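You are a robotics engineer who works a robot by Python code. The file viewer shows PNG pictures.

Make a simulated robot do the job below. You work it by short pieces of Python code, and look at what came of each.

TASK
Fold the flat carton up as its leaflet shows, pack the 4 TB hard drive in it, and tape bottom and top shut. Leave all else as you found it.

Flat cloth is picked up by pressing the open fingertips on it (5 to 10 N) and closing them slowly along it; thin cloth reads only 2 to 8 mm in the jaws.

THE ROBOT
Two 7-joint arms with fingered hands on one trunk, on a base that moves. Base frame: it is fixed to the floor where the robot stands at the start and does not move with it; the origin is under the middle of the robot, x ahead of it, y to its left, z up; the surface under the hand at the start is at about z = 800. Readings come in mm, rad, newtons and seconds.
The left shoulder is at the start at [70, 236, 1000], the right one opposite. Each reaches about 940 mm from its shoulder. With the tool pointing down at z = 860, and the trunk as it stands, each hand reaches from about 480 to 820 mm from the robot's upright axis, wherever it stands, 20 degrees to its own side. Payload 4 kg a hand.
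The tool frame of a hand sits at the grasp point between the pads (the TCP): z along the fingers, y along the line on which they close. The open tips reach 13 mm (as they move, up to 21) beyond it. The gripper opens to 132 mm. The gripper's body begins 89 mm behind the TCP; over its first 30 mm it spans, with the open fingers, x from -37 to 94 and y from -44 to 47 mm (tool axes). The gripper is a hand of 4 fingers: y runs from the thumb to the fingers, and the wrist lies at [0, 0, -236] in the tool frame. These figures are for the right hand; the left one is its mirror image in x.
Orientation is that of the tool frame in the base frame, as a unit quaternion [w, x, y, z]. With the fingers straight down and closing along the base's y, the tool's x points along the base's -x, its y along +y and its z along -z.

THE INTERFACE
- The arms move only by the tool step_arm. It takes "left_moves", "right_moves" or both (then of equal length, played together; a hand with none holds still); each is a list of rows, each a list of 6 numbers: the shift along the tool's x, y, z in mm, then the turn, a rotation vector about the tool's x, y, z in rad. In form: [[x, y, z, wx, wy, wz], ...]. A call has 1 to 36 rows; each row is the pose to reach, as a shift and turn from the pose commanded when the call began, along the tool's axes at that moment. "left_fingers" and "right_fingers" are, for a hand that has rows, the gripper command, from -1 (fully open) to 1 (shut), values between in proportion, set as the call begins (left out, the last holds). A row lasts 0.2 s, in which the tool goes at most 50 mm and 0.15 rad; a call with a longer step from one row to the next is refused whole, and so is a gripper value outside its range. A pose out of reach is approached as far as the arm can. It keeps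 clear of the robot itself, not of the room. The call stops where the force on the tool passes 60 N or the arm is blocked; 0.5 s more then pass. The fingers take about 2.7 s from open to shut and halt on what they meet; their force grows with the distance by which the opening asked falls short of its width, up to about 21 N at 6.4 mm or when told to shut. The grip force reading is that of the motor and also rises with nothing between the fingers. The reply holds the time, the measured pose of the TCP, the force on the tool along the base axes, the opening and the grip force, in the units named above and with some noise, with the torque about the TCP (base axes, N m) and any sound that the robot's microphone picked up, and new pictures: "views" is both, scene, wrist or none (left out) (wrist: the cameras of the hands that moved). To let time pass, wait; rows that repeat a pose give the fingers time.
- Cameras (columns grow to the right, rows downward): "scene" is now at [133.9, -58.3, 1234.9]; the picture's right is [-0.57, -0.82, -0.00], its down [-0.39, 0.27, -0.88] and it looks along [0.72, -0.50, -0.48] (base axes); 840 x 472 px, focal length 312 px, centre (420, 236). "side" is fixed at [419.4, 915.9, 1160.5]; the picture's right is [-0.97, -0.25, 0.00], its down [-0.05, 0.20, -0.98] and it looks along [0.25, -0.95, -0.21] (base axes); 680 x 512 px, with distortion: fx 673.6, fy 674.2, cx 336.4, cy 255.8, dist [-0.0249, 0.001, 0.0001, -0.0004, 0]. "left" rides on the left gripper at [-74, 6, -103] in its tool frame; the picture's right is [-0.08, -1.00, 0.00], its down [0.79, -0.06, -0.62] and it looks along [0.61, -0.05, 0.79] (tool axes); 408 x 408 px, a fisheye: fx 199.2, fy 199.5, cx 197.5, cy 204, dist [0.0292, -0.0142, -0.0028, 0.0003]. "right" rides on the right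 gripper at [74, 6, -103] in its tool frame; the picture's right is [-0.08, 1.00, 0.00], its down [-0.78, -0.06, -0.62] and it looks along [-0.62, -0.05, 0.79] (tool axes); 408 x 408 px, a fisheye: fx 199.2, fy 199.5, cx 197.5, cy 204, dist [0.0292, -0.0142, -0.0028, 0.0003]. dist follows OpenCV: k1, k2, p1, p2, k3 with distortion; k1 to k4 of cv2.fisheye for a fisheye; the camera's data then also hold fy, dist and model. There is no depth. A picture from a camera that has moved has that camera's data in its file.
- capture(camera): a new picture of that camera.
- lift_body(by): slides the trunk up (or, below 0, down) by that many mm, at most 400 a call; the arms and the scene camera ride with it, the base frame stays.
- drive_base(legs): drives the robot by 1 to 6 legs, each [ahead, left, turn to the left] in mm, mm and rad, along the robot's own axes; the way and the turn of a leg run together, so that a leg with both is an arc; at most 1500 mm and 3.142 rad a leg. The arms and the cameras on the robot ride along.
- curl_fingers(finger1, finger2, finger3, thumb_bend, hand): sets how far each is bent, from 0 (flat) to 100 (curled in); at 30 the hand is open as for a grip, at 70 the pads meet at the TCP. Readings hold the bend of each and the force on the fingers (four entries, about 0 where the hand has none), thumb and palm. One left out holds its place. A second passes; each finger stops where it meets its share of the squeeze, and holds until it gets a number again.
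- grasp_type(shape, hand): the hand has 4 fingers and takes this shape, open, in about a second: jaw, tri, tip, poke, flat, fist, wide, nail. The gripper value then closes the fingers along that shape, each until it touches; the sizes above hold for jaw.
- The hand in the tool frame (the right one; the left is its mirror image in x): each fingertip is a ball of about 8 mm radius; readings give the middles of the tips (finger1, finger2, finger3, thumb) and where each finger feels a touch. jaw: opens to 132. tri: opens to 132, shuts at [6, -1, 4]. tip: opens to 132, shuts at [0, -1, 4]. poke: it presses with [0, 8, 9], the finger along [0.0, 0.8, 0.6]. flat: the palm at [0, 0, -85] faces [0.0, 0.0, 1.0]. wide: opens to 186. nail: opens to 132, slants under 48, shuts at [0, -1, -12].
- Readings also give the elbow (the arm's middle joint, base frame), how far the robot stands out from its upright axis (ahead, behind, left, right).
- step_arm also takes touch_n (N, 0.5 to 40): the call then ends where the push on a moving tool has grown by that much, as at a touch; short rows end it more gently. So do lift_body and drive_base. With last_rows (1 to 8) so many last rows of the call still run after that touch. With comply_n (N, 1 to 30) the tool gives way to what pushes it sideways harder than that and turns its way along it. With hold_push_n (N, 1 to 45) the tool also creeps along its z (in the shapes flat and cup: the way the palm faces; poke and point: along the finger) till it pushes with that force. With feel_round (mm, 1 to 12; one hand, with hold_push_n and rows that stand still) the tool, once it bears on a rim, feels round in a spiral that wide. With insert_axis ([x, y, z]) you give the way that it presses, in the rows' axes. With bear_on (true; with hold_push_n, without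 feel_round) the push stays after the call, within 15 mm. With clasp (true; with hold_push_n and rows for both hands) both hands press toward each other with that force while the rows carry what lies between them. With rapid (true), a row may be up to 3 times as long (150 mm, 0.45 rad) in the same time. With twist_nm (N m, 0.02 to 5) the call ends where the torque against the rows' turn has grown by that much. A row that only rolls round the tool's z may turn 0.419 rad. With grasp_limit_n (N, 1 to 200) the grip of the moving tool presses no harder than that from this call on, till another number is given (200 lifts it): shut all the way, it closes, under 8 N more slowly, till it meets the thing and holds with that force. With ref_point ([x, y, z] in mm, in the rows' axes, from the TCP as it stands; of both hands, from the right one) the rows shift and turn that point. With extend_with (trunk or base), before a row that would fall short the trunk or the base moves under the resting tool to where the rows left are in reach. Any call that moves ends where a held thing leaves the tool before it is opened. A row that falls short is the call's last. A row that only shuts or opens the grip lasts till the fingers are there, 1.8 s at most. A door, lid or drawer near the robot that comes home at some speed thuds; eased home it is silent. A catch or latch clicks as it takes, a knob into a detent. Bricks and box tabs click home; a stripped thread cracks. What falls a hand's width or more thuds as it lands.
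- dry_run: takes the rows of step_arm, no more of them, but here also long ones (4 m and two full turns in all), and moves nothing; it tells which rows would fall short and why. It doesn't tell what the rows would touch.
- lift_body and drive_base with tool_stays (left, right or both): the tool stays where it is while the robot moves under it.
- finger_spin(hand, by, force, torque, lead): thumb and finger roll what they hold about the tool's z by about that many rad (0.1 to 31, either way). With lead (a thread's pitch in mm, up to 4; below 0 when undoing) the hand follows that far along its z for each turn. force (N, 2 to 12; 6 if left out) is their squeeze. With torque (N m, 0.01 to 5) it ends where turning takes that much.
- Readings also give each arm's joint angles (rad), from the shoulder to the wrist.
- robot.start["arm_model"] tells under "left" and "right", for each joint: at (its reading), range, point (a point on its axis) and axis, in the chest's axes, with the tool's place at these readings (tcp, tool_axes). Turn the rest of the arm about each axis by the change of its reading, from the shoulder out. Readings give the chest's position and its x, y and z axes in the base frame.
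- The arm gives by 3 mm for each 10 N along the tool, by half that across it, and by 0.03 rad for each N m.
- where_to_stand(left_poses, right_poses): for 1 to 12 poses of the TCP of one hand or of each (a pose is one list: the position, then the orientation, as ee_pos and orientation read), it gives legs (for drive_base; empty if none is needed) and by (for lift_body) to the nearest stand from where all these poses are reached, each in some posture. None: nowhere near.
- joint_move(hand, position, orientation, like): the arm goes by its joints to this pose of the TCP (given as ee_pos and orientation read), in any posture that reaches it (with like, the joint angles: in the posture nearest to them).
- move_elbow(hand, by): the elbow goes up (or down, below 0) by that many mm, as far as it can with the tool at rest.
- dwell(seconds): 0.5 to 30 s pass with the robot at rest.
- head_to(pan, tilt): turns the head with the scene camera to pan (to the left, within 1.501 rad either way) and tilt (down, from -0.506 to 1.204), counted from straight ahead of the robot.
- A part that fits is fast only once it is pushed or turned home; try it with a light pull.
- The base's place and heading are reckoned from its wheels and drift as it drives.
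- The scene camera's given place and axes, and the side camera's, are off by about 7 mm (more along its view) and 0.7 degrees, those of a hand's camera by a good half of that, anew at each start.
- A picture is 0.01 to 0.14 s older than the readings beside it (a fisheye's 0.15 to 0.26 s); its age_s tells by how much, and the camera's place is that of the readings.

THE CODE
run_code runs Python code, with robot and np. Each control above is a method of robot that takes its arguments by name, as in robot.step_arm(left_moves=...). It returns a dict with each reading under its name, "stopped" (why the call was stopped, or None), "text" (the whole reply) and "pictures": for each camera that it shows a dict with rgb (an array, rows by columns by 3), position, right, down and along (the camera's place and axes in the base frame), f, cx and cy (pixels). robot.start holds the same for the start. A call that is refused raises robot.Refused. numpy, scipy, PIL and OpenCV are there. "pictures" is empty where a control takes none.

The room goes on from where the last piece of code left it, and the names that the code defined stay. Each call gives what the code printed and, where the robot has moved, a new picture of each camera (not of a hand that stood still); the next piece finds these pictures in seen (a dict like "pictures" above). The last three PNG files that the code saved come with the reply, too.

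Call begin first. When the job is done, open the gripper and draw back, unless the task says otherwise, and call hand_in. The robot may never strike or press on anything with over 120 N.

Request:
begin()

```text
The code runs in /workdir/runs/start0.
time: 0.0
left_ee_pos: [406.1, -57.7, 1018.1]
left_orientation: [-0.001, 0.0, 1.0, 0.001]
left_force: [-0.1, 0.3, 0.3]
left_wrist_torque: [-0.03, -0.01, 0.02]
left_finger_gap: 132.0
left_grip_force: 0.1
left_shape: jaw
left_bend: [30.0, 30.0, 30.0, 30.0]
left_finger forces: [0.1, 0.1, 0.0, 0.1, 0.0, 0.1]
left_fingertips: [[-21.6, 74.5, 5.1], [-0.1, 73.6, 5.8], [22.8, 74.3, 4.7], [-0.5, -76.4, 4.4]]
left_joint angles: [2.567, 0.012, -1.777, 1.522, -1.461, 1.002, -1.684]
left_elbow: [265.0, 208.3, 1292.1]
right_ee_pos: [407.3, -559.5, 1004.5]
right_orientation: [-0.001, 0.0, 1.0, -0.001]
right_force: [0.0, 0.4, 0.1]
right_wrist_torque: [-0.01, 0.01, 0.0]
right_finger_gap: 131.7
right_grip_force: 0.1
right_shape: jaw
right_bend: [30.0, 30.0, 30.0, 30.0]
right_finger forces: [0.1, 0.0, 0.0, 0.0, 0.0, 0.1]
right_fingertips: [[23.1, 74.2, 5.1], [0.1, 73.7, 5.3], [-23.3, 74.1, 5.5], [0.4, -74.8, 4.1]]
right_joint angles: [-0.106, 2.527, -0.082, 1.457, -1.463, 0.969, -0.042]
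right_elbow: [131.6, -436.8, 1278.6]
trunk travel left (down, up): [-479.0, 461.0]
robot x, y, heading: [1.4, -2.9, -0.003]
stands out: [507.0, 288.0, 296.0, 646.0]
chest position: [2.2, -2.8, 999.1]
chest axes: [[1.0, 0.0, -0.0026], [0.0, 1.0, 0.0019], [0.0026, -0.0019, 1.0]]
head pan, tilt: [-0.607, 0.494]
at 0 s; pictures: scene, right, left, side
```

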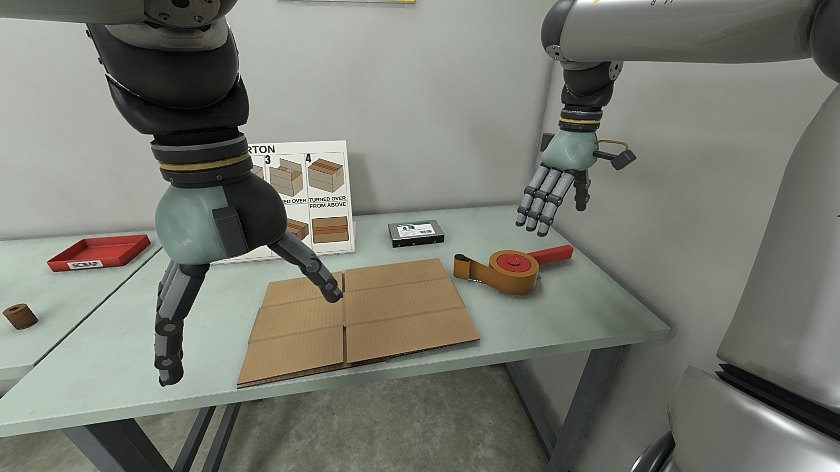

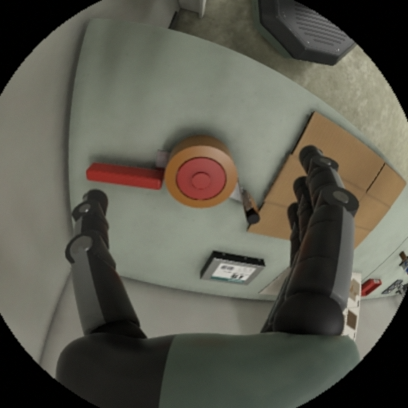

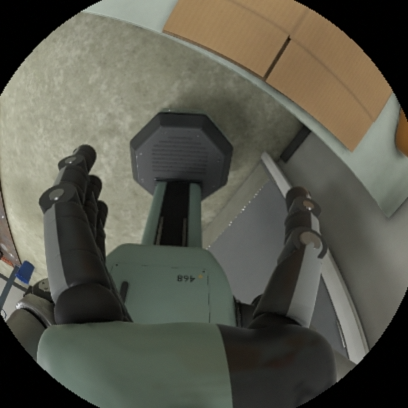

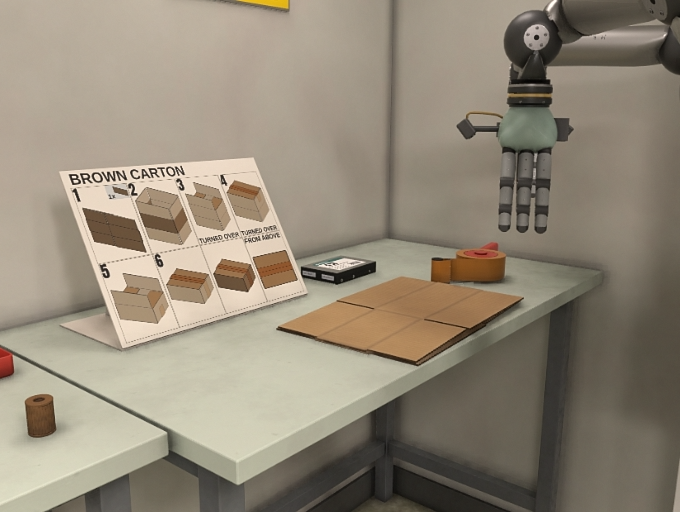

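```python
import cv2
from PIL import Image
print(robot.start.keys())
for k,v in robot.start['pictures'].items():
    print(k,{a:(b if a!='rgb' else b.shape) for a,b in v.items()})
print(robot.start['arm_model'])
def crop(p,x0,y0,x1,y1,s,name):
    im=p['rgb'] if isinstance(p,dict) else p
    c=im[y0:y1,x0:x1]
    c=cv2.resize(c,None,fx=s,fy=s,interpolation=cv2.INTER_CUBIC)
    Image.fromarray(c).save(name)
crop(robot.start['pictures']['side'],50,140,320,360,5,'a.png')
crop(robot.start['pictures']['side'],260,230,540,380,5,'b.png')
crop(robot.start['pictures']['scene'],220,130,600,400,4,'c.png')
```

```text
dict_keys(['stopped', 'text', 'time', 'left_ee_pos', 'left_orientation', 'left_force', 'left_wrist_torque', 'left_finger_gap', 'left_grip_force', 'left_shape', 'left_bend', 'left_finger forces', 'left_fingertips', 'left_joint angles', 'left_elbow', 'right_ee_pos', 'right_orientation', 'right_force', 'right_wrist_torque', 'right_finger_gap', 'right_grip_force', 'right_shape', 'right_bend', 'right_finger forces', 'right_fingertips', 'right_joint angles', 'right_elbow', 'trunk travel left (down, up)', 'robot x, y, heading', 'stands out', 'chest position', 'chest axes', 'head pan, tilt', 'pictures', 'arm_model'])
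scene {'position': array([ 133.9,  -58.3, 1234.9]), 'right': array([-5.702e-01, -8.215e-01, -1.000e-04]), 'down': array([-0.3913,  0.2717, -0.8792]), 'along': array([ 0.7223, -0.5013, -0.4764]), 'f': 311.6, 'cx': 420.0, 'cy': 236.0, 'age_s': 0.044, 'rgb': (472, 840, 3)}
right {'position': array([ 333.5, -553.1, 1108. ]), 'right': array([0.0787, 0.9969, 0.002 ]), 'down': array([ 0.7854, -0.0632,  0.6157]), 'along': array([ 0.614 , -0.0469, -0.788 ]), 'f': 199.2, 'cx': 197.5, 'cy': 204.0, 'fy': 199.5, 'dist': array([ 0.0292, -0.0142, -0.0028,  0.0003]), 'model': 'fisheye', 'age_s': 0.216, 'rgb': (408, 408, 3)}
left {'position': array([ 480.7,  -50.2, 1121.3]), 'right': array([ 0.0778, -0.997 , -0.0016]), 'down': array([-0.7846, -0.0622,  0.6168]), 'along': array([-0.615 , -0.0467, -0.7871]), 'f': 199.2, 'cx': 197.5, 'cy': 204.0, 'fy': 199.5, 'dist': array([ 0.0292, -0.0142, -0.0028,  0.0003]), 'model': 'fisheye', 'age_s': 0.228, 'rgb': (408, 408, 3)}
side {'position': array([ 419.4,  915.9, 1160.5]), 'right': array([-0.9678, -0.2518,  0.    ]), 'down': array([-0.0522,  0.2008, -0.9782]), 'along': array([ 0.2463, -0.9467, -0.2075]), 'f': 673.6, 'cx': 336.4, 'cy': 255.8, 'fy': 674.2, 'dist': array([-0.0249,  0.001 ,  0.0001, -0.0004,  0.    ]), 'model': 'radial', 'age_s': 0.041, 'rgb': (512, 680, 3)}
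{'left': {'at': [2.56738, 0.01309, -1.77587, 1.52158, -1.46032, 1.00234, -1.68354], 'range': [[-1.15192, 2.96706], [-0.40143, 2.56563], [-2.56563, 2.56563], [0.03491, 2.51327], [-1.46608, 1.46608], [-2.00713, 2.00713], [-3.00197, 3.00197]], 'point': [[67.4, 164.1, 0.1], [67.4, 237.4, 0.0], [123.8, 238.9, 87.6], [260.9, 211.7, 289.0], [334.9, -60.1, 299.8], [400.8, -52.7, 257.8], [401.0, -52.9, 202.8]], 'axis': [[0.0, -1.0, 0.0019], [-0.841, 0.001, 0.541], [-0.5409, -0.0146, -0.8409], [0.822, 0.2027, -0.5323], [-0.5315, -0.0627, -0.8447], [-0.1128, 0.9936, -0.0028], [-0.004, 0.0024, 1.0]], 'slides': [False, False, False, False, False, False, False], 'tcp': [401.7, -53.3, 21.5], 'tool_axes': [[-1.0, -0.0003, -0.004], [-0.0003, 1.0, -0.0024], [0.004, -0.0024, -1.0]]}, 'right': {'at': [-0.10716, 2.52793, -0.08133, 1.457, -1.46206, 0.96918, -0.04189], 'range': [[-1.15192, 2.96706], [-0.40143, 2.56563], [-2.56563, 2.56563], [0.03491, 2.51327], [-1.46608, 1.46608], [-2.00713, 2.00713], [-3.00197, 3.00197]], 'point': [[67.4, -160.4, 0.8], [67.4, -233.6, 0.9], [76.3, -293.5, 85.7], [128.0, -435.2, 279.0], [404.4, -489.8, 288.9], [401.9, -554.5, 244.7], [402.1, -554.7, 189.7]], 'axis': [[0.0, -1.0, 0.0019], [-0.9945, 0.0002, 0.1044], [0.0853, -0.5744, 0.8141], [0.1408, 0.8159, 0.5608], [-0.0273, -0.5631, 0.826], [0.9991, -0.0423, 0.0041], [0.004, -0.0029, -1.0]], 'slides': [False, False, False, False, False, False, False], 'tcp': [402.8, -555.2, 8.3], 'tool_axes': [[-1.0, 0.0004, -0.004], [0.0005, 1.0, -0.0029], [0.004, -0.0029, -1.0]]}}
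at 0 s; pictures: a.png, b.png, c.png
```

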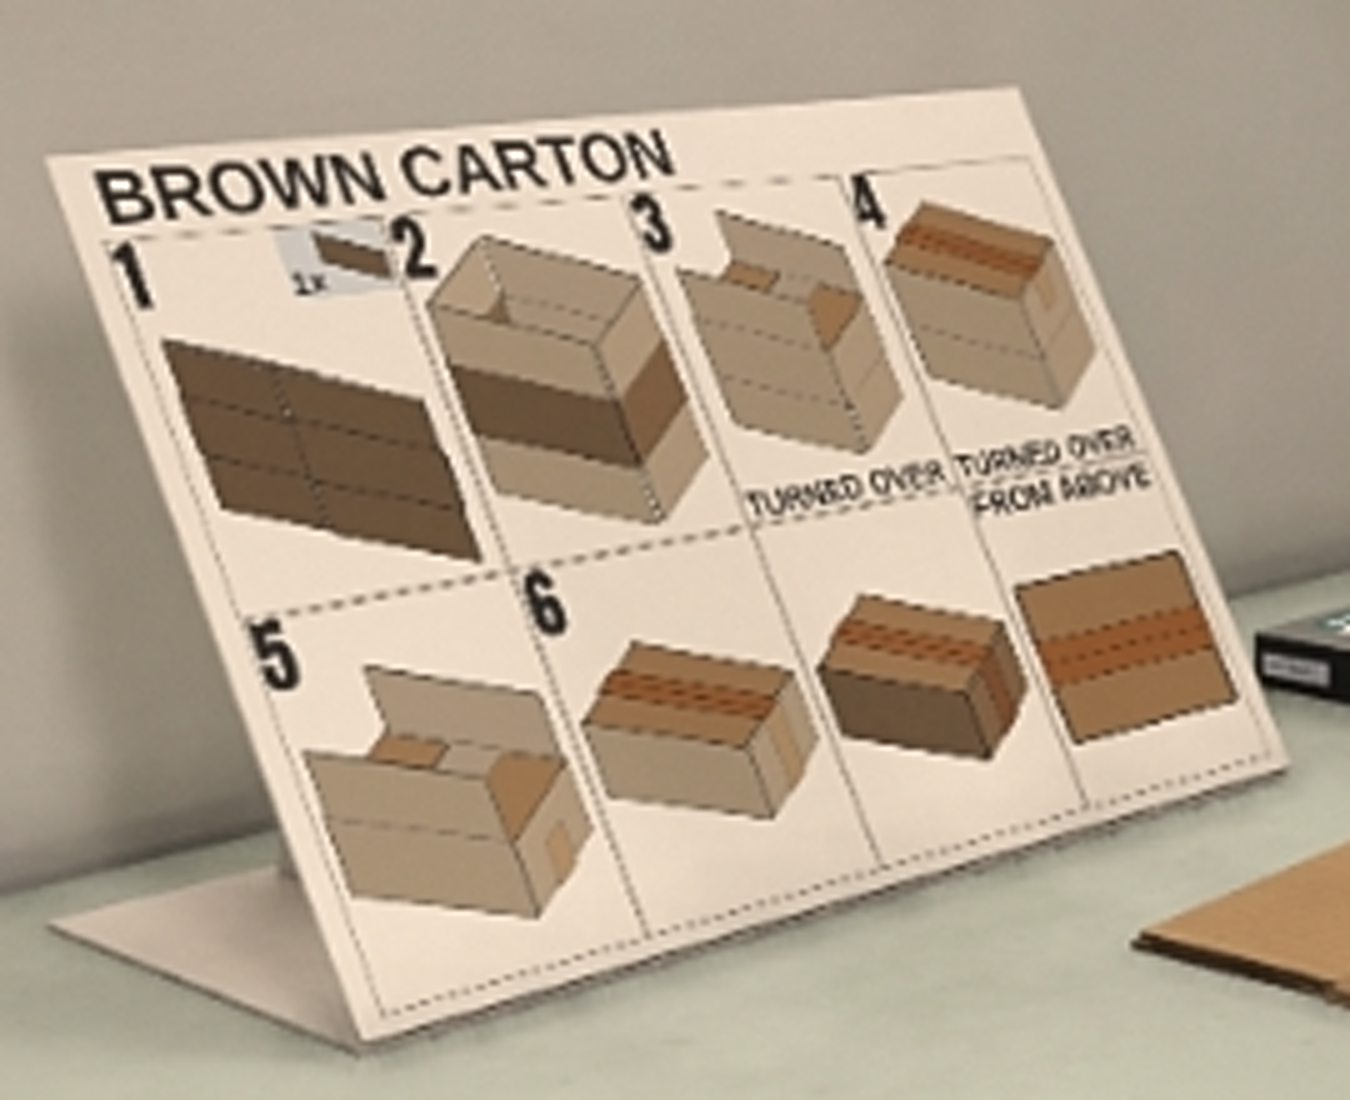

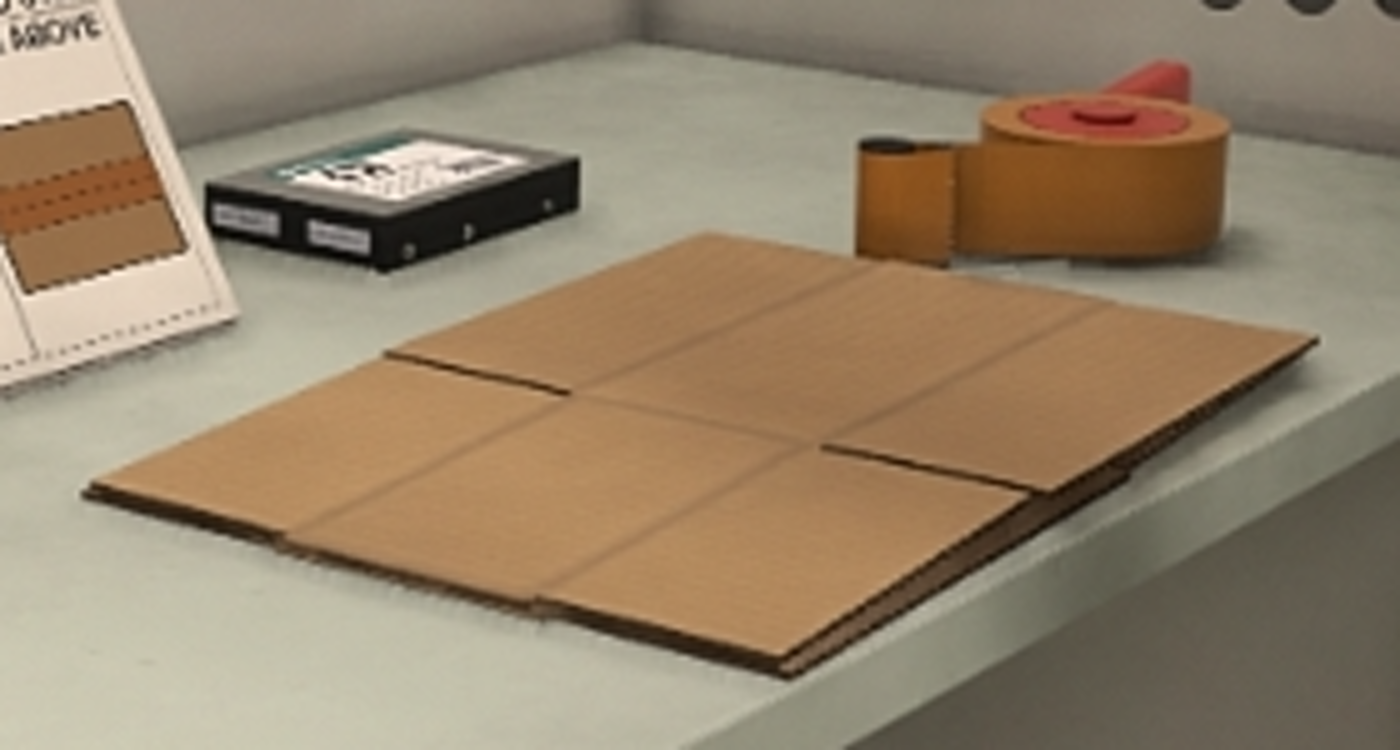

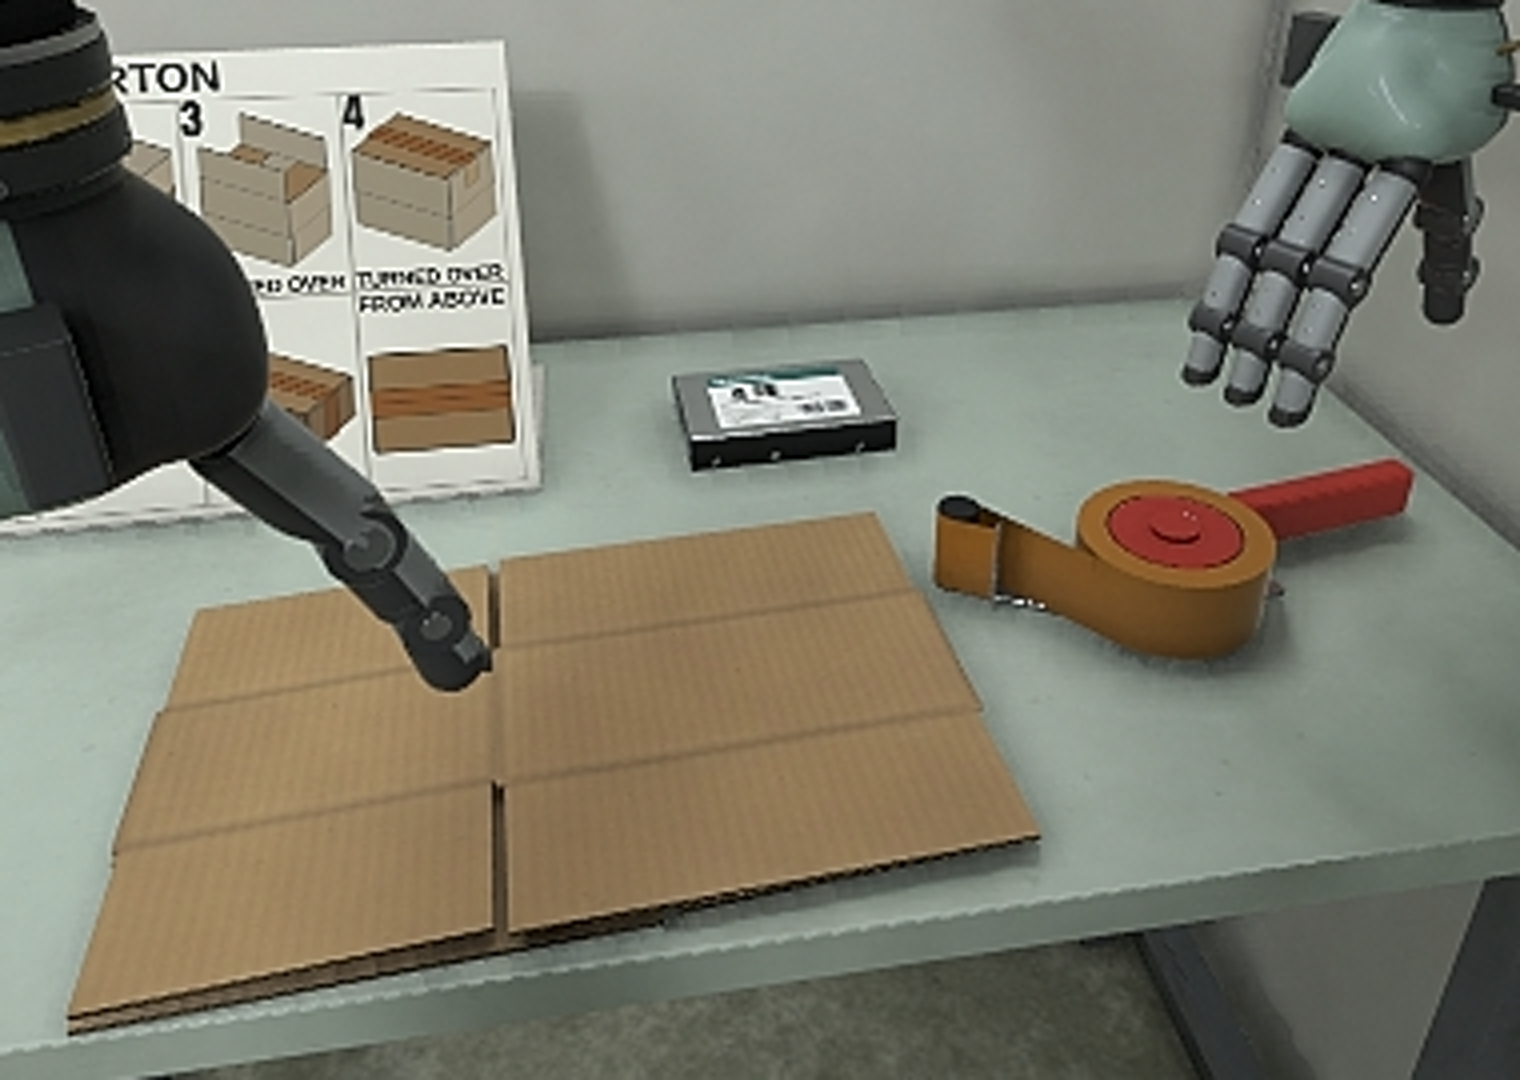

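```python
from scipy.spatial.transform import Rotation as Rot, Slerp
from scipy.optimize import least_squares
np.set_printoptions(precision=2,suppress=True,linewidth=160)
def camR(p): 
    R=np.array([p['right'],p['down'],p['along']],float).T
    u,s,vt=np.linalg.svd(R); return u@vt
def proj(p,X):
    X=np.atleast_2d(np.array(X,float)); c=(X-np.array(p['position']))@camR(p)
    fx=p['f']; fy=p.get('fy',fx); m=p.get('model')
    if m=='fisheye':
        r=np.hypot(c[:,0],c[:,1]); th=np.arctan2(r,c[:,2]); k=p['dist']
        td=th*(1+k[0]*th**2+k[1]*th**4+k[2]*th**6+k[3]*th**8)
        s=td/np.maximum(r,1e-9); x=c[:,0]*s; y=c[:,1]*s
    else:
        z=np.where(c[:,2]>1e-3,c[:,2],1e-3)
        x=c[:,0]/z; y=c[:,1]/z
        if m=='radial':
            k=p['dist']; r2=x*x+y*y; f=1+k[0]*r2+k[1]*r2**2+k[4]*r2**3
            x,y=x*f+2*k[2]*x*y+k[3]*(r2+2*x*x), y*f+k[2]*(r2+2*y*y)+2*k[3]*x*y
    return np.stack([fx*x+p['cx'],fy*y+p['cy']],1)
def ray(p,u,v):
    fx=p['f']; fy=p.get('fy',fx); m=p.get('model')
    x=(u-p['cx'])/fx; y=(v-p['cy'])/fy
    if m=='fisheye':
        td=np.hypot(x,y); k=p['dist']; th=td
        for i in range(20): th=td/(1+k[0]*th**2+k[1]*th**4+k[2]*th**6+k[3]*th**8)
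        d=np.array([x/max(td,1e-9)*np.sin(th),y/max(td,1e-9)*np.sin(th),np.cos(th)])
    else:
        if m=='radial':
            k=p['dist']; x0,y0=x,y
            for i in range(10):
                r2=x*x+y*y; f=1+k[0]*r2+k[1]*r2**2; x,y=x0/f,y0/f
        d=np.array([x,y,1.]); d/=np.linalg.norm(d)
    return np.array(p['position'],float),camR(p)@d
def onz(p,u,v,z):
    o,d=ray(p,u,v); return o+d*(z-o[2])/d[2]
def tri(*obs):
    A=np.zeros((3,3)); b=np.zeros(3); rs=[]
    for p,u,v in obs:
        o,d=ray(p,u,v); M=np.eye(3)-np.outer(d,d); A+=M; b+=M@o; rs.append((o,M))
    X=np.linalg.solve(A,b); return X,[round(float(np.linalg.norm(M@(X-o))),1) for o,M in rs]
S0=robot.start['pictures']
def cs(x,y): return (S0['scene'],220+(x+.5)/4-.5,130+(y+.5)/4-.5)
def sd(x,y): return (S0['side'],260+(x+.5)/5-.5,230+(y+.5)/5-.5)
print(tri(cs(70,1020),sd(785,660)))
print(tri(cs(197,610),sd(90,487)))
print(tri(cs(877,513),sd(705,233)))
print(tri(cs(1040,835),sd(1318,338)))
print(tri(cs(497,782),sd(820,447)))
print(tri(cs(495,648),sd(572,393)))
print('drive',tri(cs(692,470),sd(385,272)),tri(cs(692,437),sd(385,220)),tri(cs(897,418),sd(580,158)),tri(cs(672,376),sd(207,183)))
print('table',tri((S0['scene'],670,327),(S0['side'],603,270)))
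print('roll',tri(cs(1175,528),sd(1103,112)),'roller',tri(cs(958,507),sd(886,146)))
```

```text
(array([541.42,  -5.74, 810.79]), [3.3, 3.3])
(array([ 786.68, -101.66,  811.99]), [1.8, 1.8])
(array([ 638.41, -465.22,  822.1 ]), [1.3, 1.3])
(array([ 389.87, -362.03,  822.79]), [4.3, 4.3])
(array([ 554.76, -183.62,  820.95]), [3.9, 3.9])
(array([ 647.22, -220.88,  821.57]), [2.5, 2.5])
drive (array([ 763.81, -406.92,  811.52]), [1.4, 1.4]) (array([ 764.82, -408.88,  834.38]), [2.5, 2.5]) (array([ 706.82, -534.96,  836.48]), [1.7, 1.7]) (array([ 852.65, -443.22,  836.  ]), [0.7, 0.7])
table (array([ 213.46, -667.43,  817.51]), [6.5, 6.5])
roll (array([ 478.38, -540.73,  868.24]), [1.8, 1.8]) roller (array([ 563.22, -462.15,  865.42]), [2.2, 2.2])
at 0 s; pictures: none, as the robot has not moved
```

```python
def ortho(p,z,c,ang,w,h,s=2,name=None,grid=50):
    # c centre (x,y); ang heading that is 'up' in the picture
    f=np.array([np.cos(ang),np.sin(ang)]); r=np.array([np.sin(ang),-np.cos(ang)])
    U,V=np.meshgrid((np.arange(int(w*s))/s-w/2),(h/2-np.arange(int(h*s))/s))
    X=np.stack([c[0]+U*r[0]+V*f[0],c[1]+U*r[1]+V*f[1],np.full(U.shape,z)],-1).reshape(-1,3)
    uv=proj(p,X).reshape(U.shape+(2,)).astype(np.float32)
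    im=cv2.remap(p['rgb'],uv[...,0],uv[...,1],cv2.INTER_CUBIC)
    if name: Image.fromarray(im).save(name)
    return im
sc=S0['scene']
for uv in [(0,424),(300,377),(670,327),(537,202),(357,215),(165,247),(30,367)]:
    print(uv,onz(sc,*uv,809))
ortho(sc,809,(600,-250),-0.43,1200,800,1.2,'a.png')
r=robot.head_to(pan=0.6,tilt=0.45); Image.fromarray(r['pictures']['scene']['rgb']).save('b.png')
r=robot.head_to(pan=-1.4,tilt=0.6); Image.fromarray(r['pictures']['scene']['rgb']).save('c.png')
r=robot.head_to(pan=-0.43,tilt=0.6)
```

```text
(0, 424) [664.73 267.41 809.  ]
(300, 377) [506.51 -88.5  809.  ]
(670, 327) [ 221.35 -686.22  809.  ]
(537, 202) [ 750.54 -997.87  809.  ]
(357, 215) [1016.04 -419.26  809.  ]
(165, 247) [1120.35   93.28  809.  ]
(30, 367) [774.06 264.49 809.  ]
at 6 s; pictures: scene, side, a.png, b.png, c.png
```

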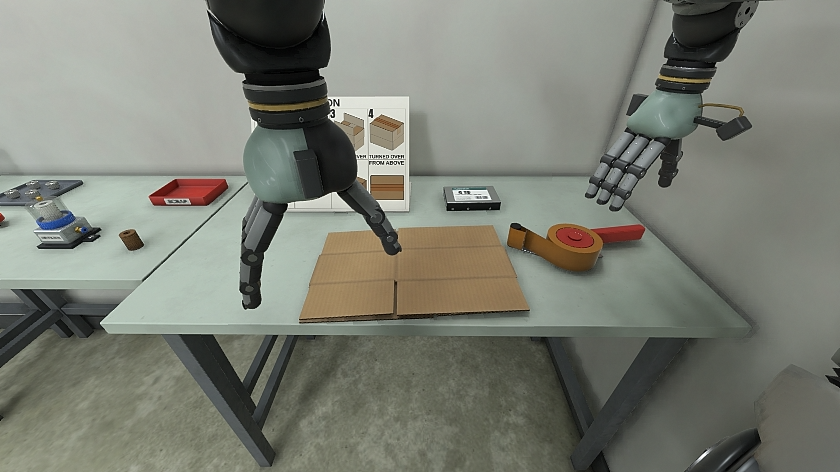

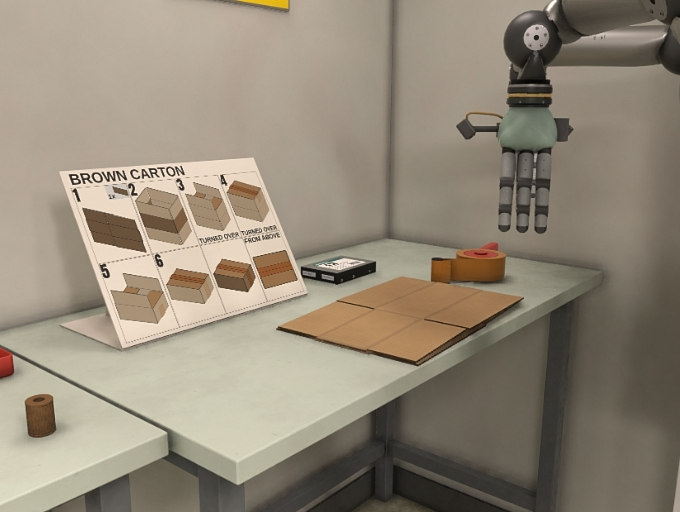

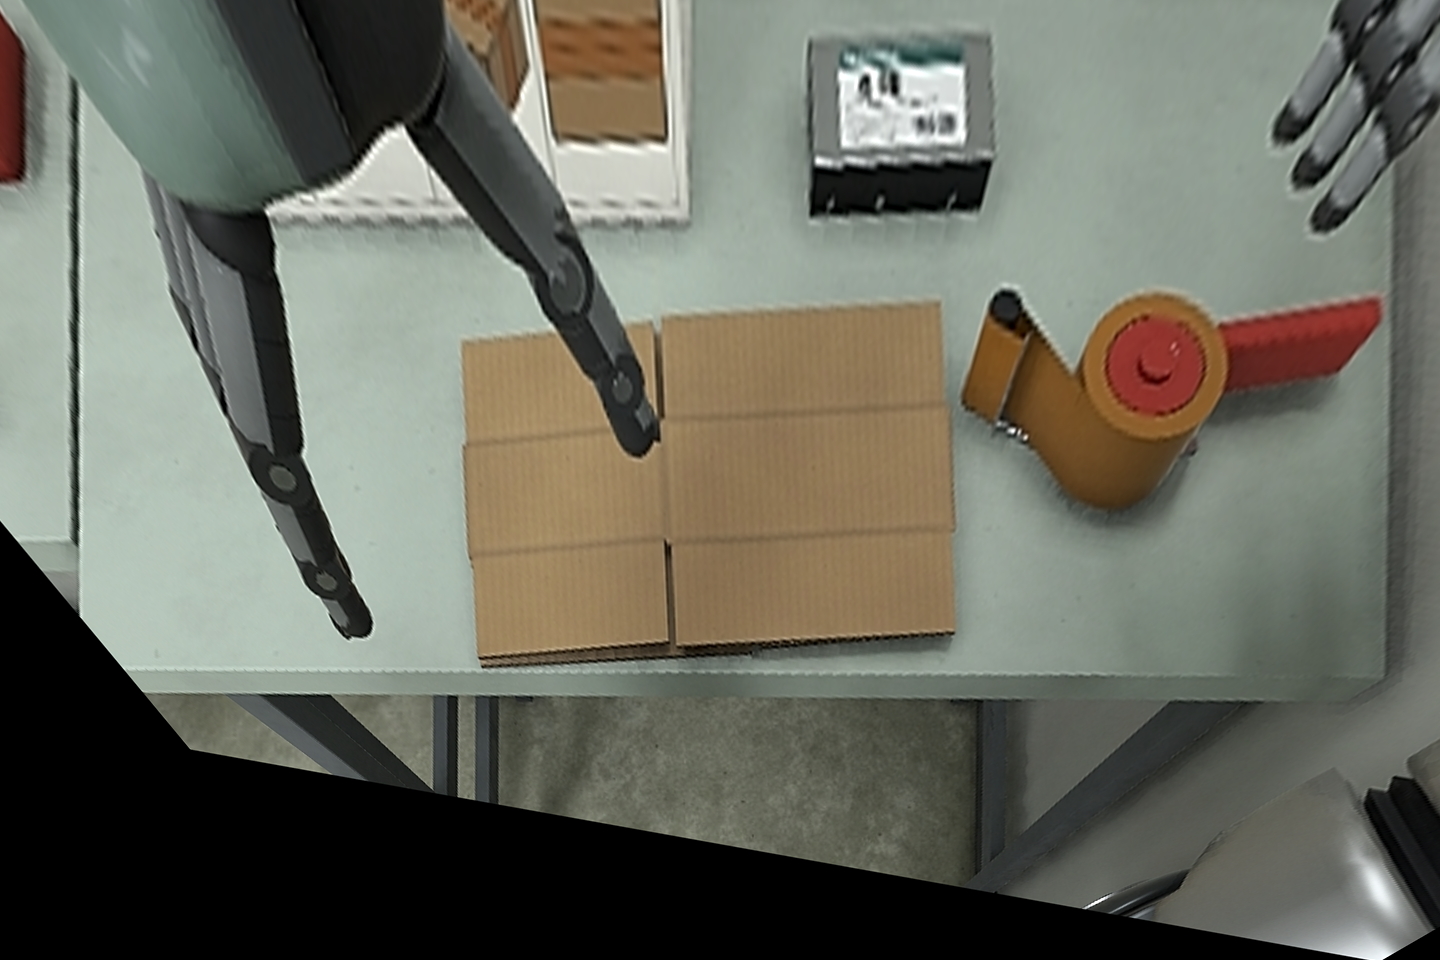

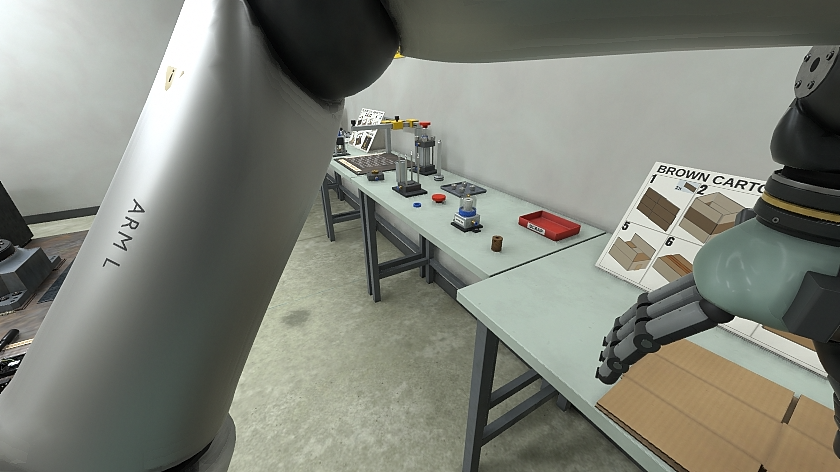

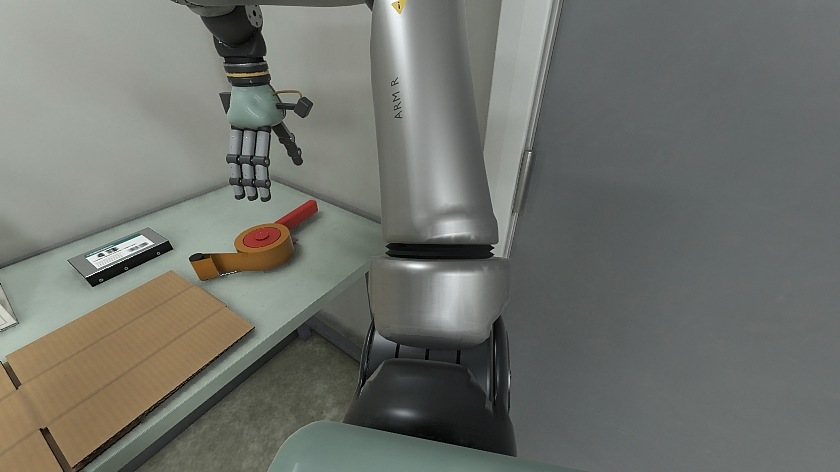

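```python
H0=-0.436
RW=Rot.from_euler('z',H0).as_matrix()   # W -> base
def toW(v): return np.array(v,float)@RW
def toB(v): return np.array(v,float)@RW.T
def q2R(q): return Rot.from_quat([q[1],q[2],q[3],q[0]]).as_matrix()
def R2q(R):
    q=Rot.from_matrix(R).as_quat(); return [float(q[3]),float(q[0]),float(q[1]),float(q[2])]
def picW(p):
    if p.get('W'): return p
    q=dict(p)
    for k in ('position','right','down','along'): q[k]=toW(p[k])
    q['W']=True; return q
def cap(c): 
    r=robot.capture(camera=c); return picW(r['pictures'][c])
ST={}
def upd(r):
    for k,v in r.items():
        if k not in('pictures',): ST[k]=v
    return r
upd(robot.start)
def pose(h): return toW(ST[h+'_ee_pos']), RW.T@q2R(ST[h+'_orientation'])
def force(h): return toW(ST[h+'_force'])
def unit(v): v=np.array(v,float); return v/np.linalg.norm(v)
def ori(z,y):
    z=unit(z); y=np.array(y,float); y=unit(y-z*(y@z)); return np.array([np.cross(y,z),y,z]).T
def rot(ax,deg): return Rot.from_rotvec(unit(ax)*np.radians(deg)).as_matrix()
def tips(h):
    p,R=pose(h); return p+np.array(ST[h+'_fingertips'])@R.T
def show(hs=('left','right')):
    if isinstance(hs,str): hs=(hs,)
    for h in hs:
        p,R=pose(h)
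        print(h[0].upper(),'p',p.round(1),'z',R[:,2],'y',R[:,1],'F',force(h).round(1),'gap',ST.get(h+'_finger_gap'),'ff',ST.get(h+'_finger forces'),'elb',toW(ST[h+'_elbow']).round(0),'q',np.array(ST[h+'_joint angles']))
    if ST.get('stopped'): print('STOPPED:',ST['stopped'])
def interp(p0,R0,wps,step,astep):
    out=[]
    for p1,R1 in wps:
        p1=np.array(p1,float); rv=Rot.from_matrix(R0.T@R1).as_rotvec()
        n=max(1,int(np.ceil(max(np.linalg.norm(p1-p0)/step,np.linalg.norm(rv)/astep)-1e-6)))
        for i in range(1,n+1): out.append((p0+(p1-p0)*i/n,R0@Rot.from_rotvec(rv*i/n).as_matrix()))
        p0,R0=p1,R1
    return out
def rel(p0,R0,poses):
    return [[float(x) for x in np.r_[R0.T@(p-p0),Rot.from_matrix(R0.T@R).as_rotvec()]] for p,R in poses]
CMD={'left':None,'right':None}
def base_pose(h,usecmd):
    return CMD[h] if (usecmd and CMD[h] is not None) else pose(h)
def play(L=None,R=None,fl=None,fr=None,usecmd=False,quiet=False,**kw):
    # L,R: lists of absolute W poses, one a row
    seq={h:list(s) for h,s in(('left',L),('right',R)) if s}
    n=max(len(s) for s in seq.values())
    for s in seq.values(): s+= [s[-1]]*(n-len(s))
    for i in range(0,n,36):
        a=dict(kw)
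        for h,s in seq.items():
            p0,R0=base_pose(h,usecmd or i>0); a[h+'_moves']=rel(p0,R0,s[i:i+36])
        if i==0:
            if fl is not None: a['left_fingers']=float(fl)
            if fr is not None: a['right_fingers']=float(fr)
        r=upd(robot.step_arm(**a))
        for h,s in seq.items(): CMD[h]=None if r['stopped'] else s[i:i+36][-1]
        extra=[l for l in r['text'].split('\n') if not l.startswith(('left_','right_','time:','trunk travel','robot x','stands out','chest ','head pan'))and l.strip()]
        if extra: print('  >>',' | '.join(extra))
        if r['stopped']: break
    if not quiet: show(tuple(seq))
    return r
def go(h,p=None,R=None,f=None,step=30,astep=0.1,via=(),hold=0,usecmd=False,**kw):
    p0,R0=base_pose(h,usecmd)
    wps=[(a,R0 if b is None else b) for a,b in via]+[(p0 if p is None else p,R0 if R is None else R)]
    s=interp(p0,R0,wps,step,astep); s+=[s[-1]]*hold
    return play(L=s,fl=f,usecmd=usecmd,**kw) if h=='left' else play(R=s,fr=f,usecmd=usecmd,**kw)
def by(h,d,**kw):
    p0,R0=base_pose(h,kw.get('usecmd',False)); return go(h,p0+np.array(d,float),R0,**kw)
def dry(h,wps):
    p0,R0=pose(h); s=interp(p0,R0,wps,1e4,1.0)
    r=robot.dry_run(**{h+'_moves':rel(p0,R0,s)}); print(r['text'])
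def save(im,n): Image.fromarray(im['rgb'] if isinstance(im,dict) else im).save(n)
show()
dry('right',[(np.array([560,-200,1020.]),ori([0,0,-1],[0,1,0]))])
dry('left',[(np.array([520,250,1020.]),ori([0,0,-1],[0,-1,0]))])
```

```text
L p [ 392.5  119.2 1018.1] z [-0.  0. -1.] y [-0.42  0.91  0.  ] F [-0.2  0.2  0.3] gap 132.0 ff [0.1, 0.1, 0.0, 0.1, 0.0, 0.1] elb [ 152.  301. 1292.] q [ 2.57  0.01 -1.78  1.52 -1.46  1.   -1.68]
R p [ 605.5 -335.1 1004.5] z [-0. -0. -1.] y [-0.42  0.91 -0.  ] F [-0.2  0.4  0.1] gap 131.7 ff [0.1, 0.0, 0.0, 0.0, 0.0, 0.1] elb [ 304. -340. 1279.] q [-0.11  2.53 -0.08  1.46 -1.46  0.97 -0.04]
every row is in reach
right fingertips at the last pose, as now bent (base frame): [[433.0, -339.0, 1016.0], [454.0, -349.0, 1016.0], [475.0, -359.0, 1016.0], [391.0, -484.0, 1016.0]]
every row is in reach
left fingertips at the last pose, as now bent (base frame): [[525.0, -49.0, 1016.0], [545.0, -58.0, 1017.0], [566.0, -68.0, 1017.0], [609.0, 78.0, 1017.0]]
at 6 s; pictures: scene, side
```

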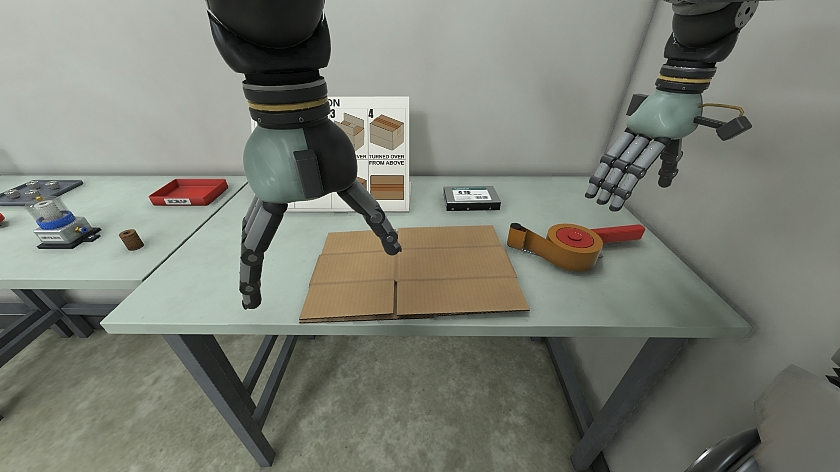

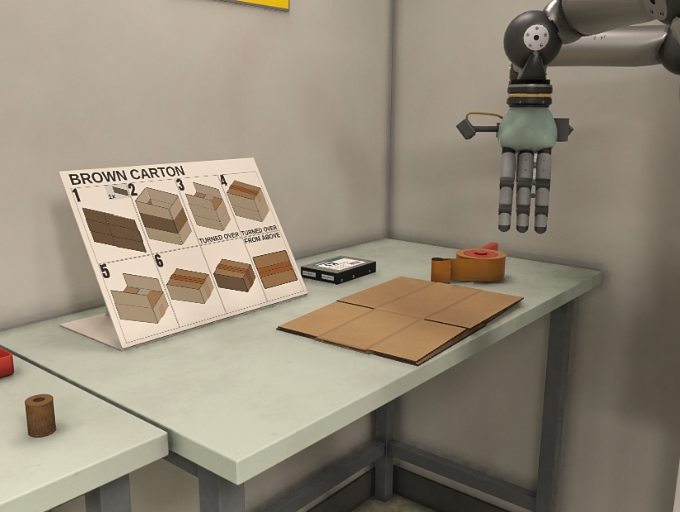

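```python
Rz=Rot.from_euler('z',0.436).as_matrix()
go('left',Rz@np.array([500,280,1020.]),Rz@ori([0,0,-1],[0,1,0]),step=40)
go('right',Rz@np.array([500,-280,1020.]),Rz@ori([0,0,-1],[0,1,0]),step=40)
r=upd(robot.drive_base(legs=[[0,0,-0.433],[0,60,0]])); print(r['text'])
r=upd(robot.head_to(pan=0,tilt=0.6))
show()
```

```text
>> left joints allow a turn about the tool's z of: [0.524, -5.411]
L p [ 334.7  465.2 1020.2] z [-0.  0. -1.] y [-0.42  0.91  0.  ] F [-0.1 -0.4 -0.1] gap 132.1 ff [0.1, 0.1, 0.0, 0.0, 0.1, 0.1] elb [  35.  411. 1298.] q [ 2.81  0.41 -2.58  1.6  -1.37  1.04 -2.44]
  >> right hand out of reach, approached as far as the arm can: row 5 (row 5: joint 2, 5 at its end (1 is at the shoulder); short by 13.0 mm and 0.0 rad) | right joints allow a turn about the tool's z of: [2.443, -3.316]
R p [ 584.6 -162.9 1013. ] z [ 0.01  0.   -1.  ] y [-0.42  0.91  0.  ] F [-0.1 -0.2  0.7] gap 131.7 ff [0.0, 0.0, 0.1, 0.1, 0.0, 0.1] elb [ 316. -308. 1289.] q [-0.19  2.57  0.36  1.65 -1.45  0.96  0.45]
time: 14.8
left_ee_pos: [547.6, 177.4, 1020.5]
left_orientation: [0.0, 0.1, 0.995, 0.001]
left_force: [-1.0, 0.9, -0.2]
left_wrist_torque: [0.0, -0.01, 0.01]
left_finger_gap: 132.1
left_grip_force: 0.1
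left_shape: jaw
left_bend: [30.0, 30.0, 30.0, 30.0]
left_finger forces: [0.0, 0.0, 0.0, 0.0, 0.0, 0.0]
left_fingertips: [[-21.6, 74.5, 5.1], [-0.1, 73.6, 5.8], [22.8, 74.3, 4.7], [-0.5, -76.4, 4.4]]
left_joint angles: [2.805, 0.408, -2.578, 1.593, -1.372, 1.042, -2.443]
left_elbow: [267.3, 312.4, 1297.7]
right_ee_pos: [375.1, -477.1, 1013.5]
right_orientation: [0.003, 0.101, 0.995, 0.0]
right_force: [-0.2, -0.1, 0.3]
right_wrist_torque: [0.0, 0.02, 0.02]
right_finger_gap: 131.7
right_grip_force: 0.1
right_shape: jaw
right_bend: [30.0, 30.0, 30.0, 30.0]
right_finger forces: [0.1, 0.0, 0.0, 0.0, 0.0, 0.1]
right_fingertips: [[23.1, 74.2, 5.1], [0.1, 73.7, 5.3], [-23.3, 74.1, 5.5], [0.4, -74.8, 4.1]]
right_joint angles: [-0.195, 2.569, 0.358, 1.651, -1.447, 0.962, 0.449]
right_elbow: [73.7, -439.3, 1286.8]
trunk travel left (down, up): [-479.0, 461.0]
robot x, y, heading: [0.1, -1.4, -0.194]
stands out: [601.0, 288.0, 438.0, 495.0]
chest position: [2.9, 0.1, 1000.1]
chest axes: [[0.9802, -0.1982, -0.0028], [0.1982, 0.9802, 0.0004], [0.0027, -0.0009, 1.0]]
head pan, tilt: [-0.429, 0.6]
stops so far: 1
stopped in leg 1: the robot was blocked (the scanner: something stands in an arm's way); the commanded pose is now the measured one
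L p [ 421.5  392.1 1020.5] z [-0.  0. -1.] y [-0.23  0.97  0.  ] F [ 0.5 -0.4  0. ] gap 132.1 ff [0.1, 0.0, 0.0, 0.0, 0.1, 0.0] elb [ 110.  396. 1298.] q [ 2.81  0.41 -2.58  1.59 -1.37  1.04 -2.44]
R p [ 541.5 -274.1 1013.5] z [ 0.01  0.   -1.  ] y [-0.23  0.97  0.  ] F [ 0.4 -0.3 -0.8] gap 131.7 ff [0.0, 0.0, 0.1, 0.1, 0.0, 0.1] elb [ 252. -367. 1287.] q [-0.2   2.57  0.36  1.65 -1.45  0.96  0.45]
at 16 s; pictures: scene, right, left, side
```

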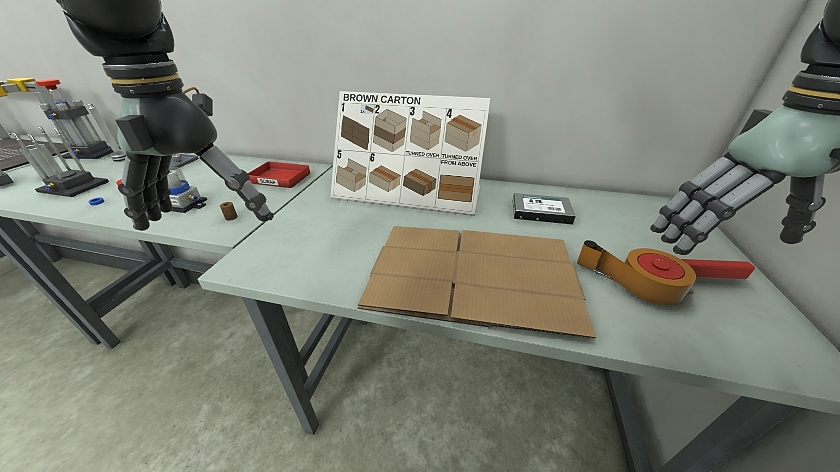

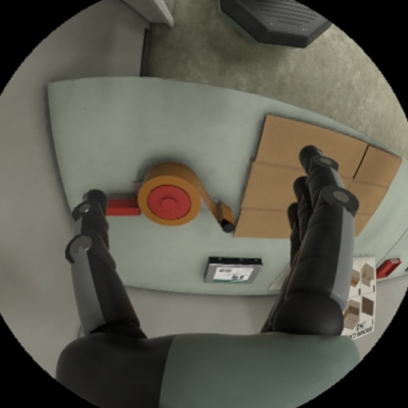

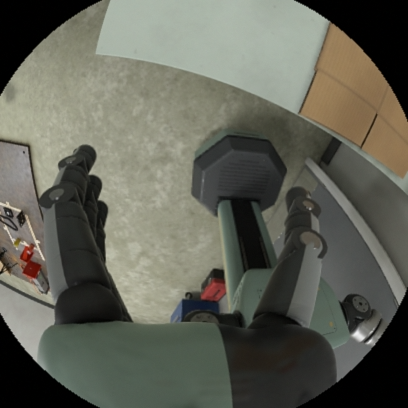

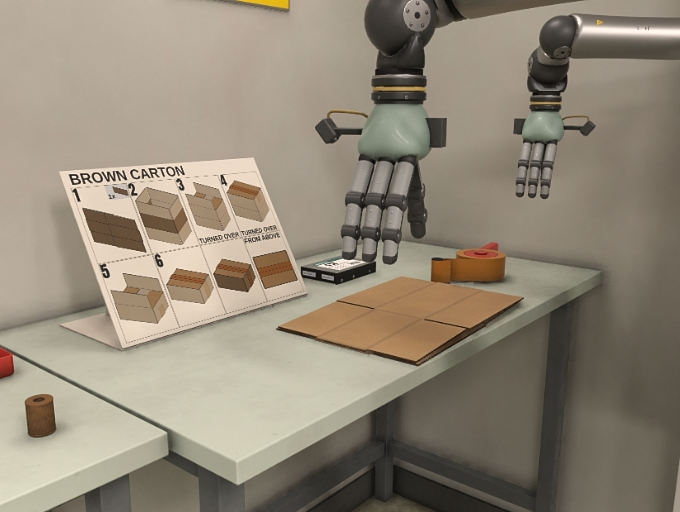

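```python
def W(c): return picW(seen[c])
pr=W('right'); pl=W('left')
crop(pr,0,0,408,250,3,'a.png'); crop(pl,150,100,408,408,3,'b.png')
for uv in [(145,76),(147,50),(150,28),(50,83)]: print(uv,onz(pr,*uv,0),onz(pr,*uv,809))
for uv in [(297,165),(310,158),(260,200)]: print(uv,onz(pl,*uv,0))
r=upd(robot.head_to(pan=-1.5,tilt=0.3)); save(r['pictures']['scene'],'c.png')
```

```text
(145, 76) [ 533.55 -556.26    0.  ] [ 484.1  -361.63  809.  ]
(147, 50) [ 388.57 -560.38    0.  ] [ 444.15 -362.77  809.  ]
(150, 28) [ 263.36 -560.35    0.  ] [ 409.65 -362.76  809.  ]
(50, 83) [  552.22 -1182.98     0.  ] [ 489.24 -534.32  809.  ]
(297, 165) [ 177.12 -392.48    0.  ]
(310, 158) [ 261.1  -457.15    0.  ]
(260, 200) [-171.89 -279.04    0.  ]
at 18 s; pictures: scene, side, a.png, b.png, c.png
```

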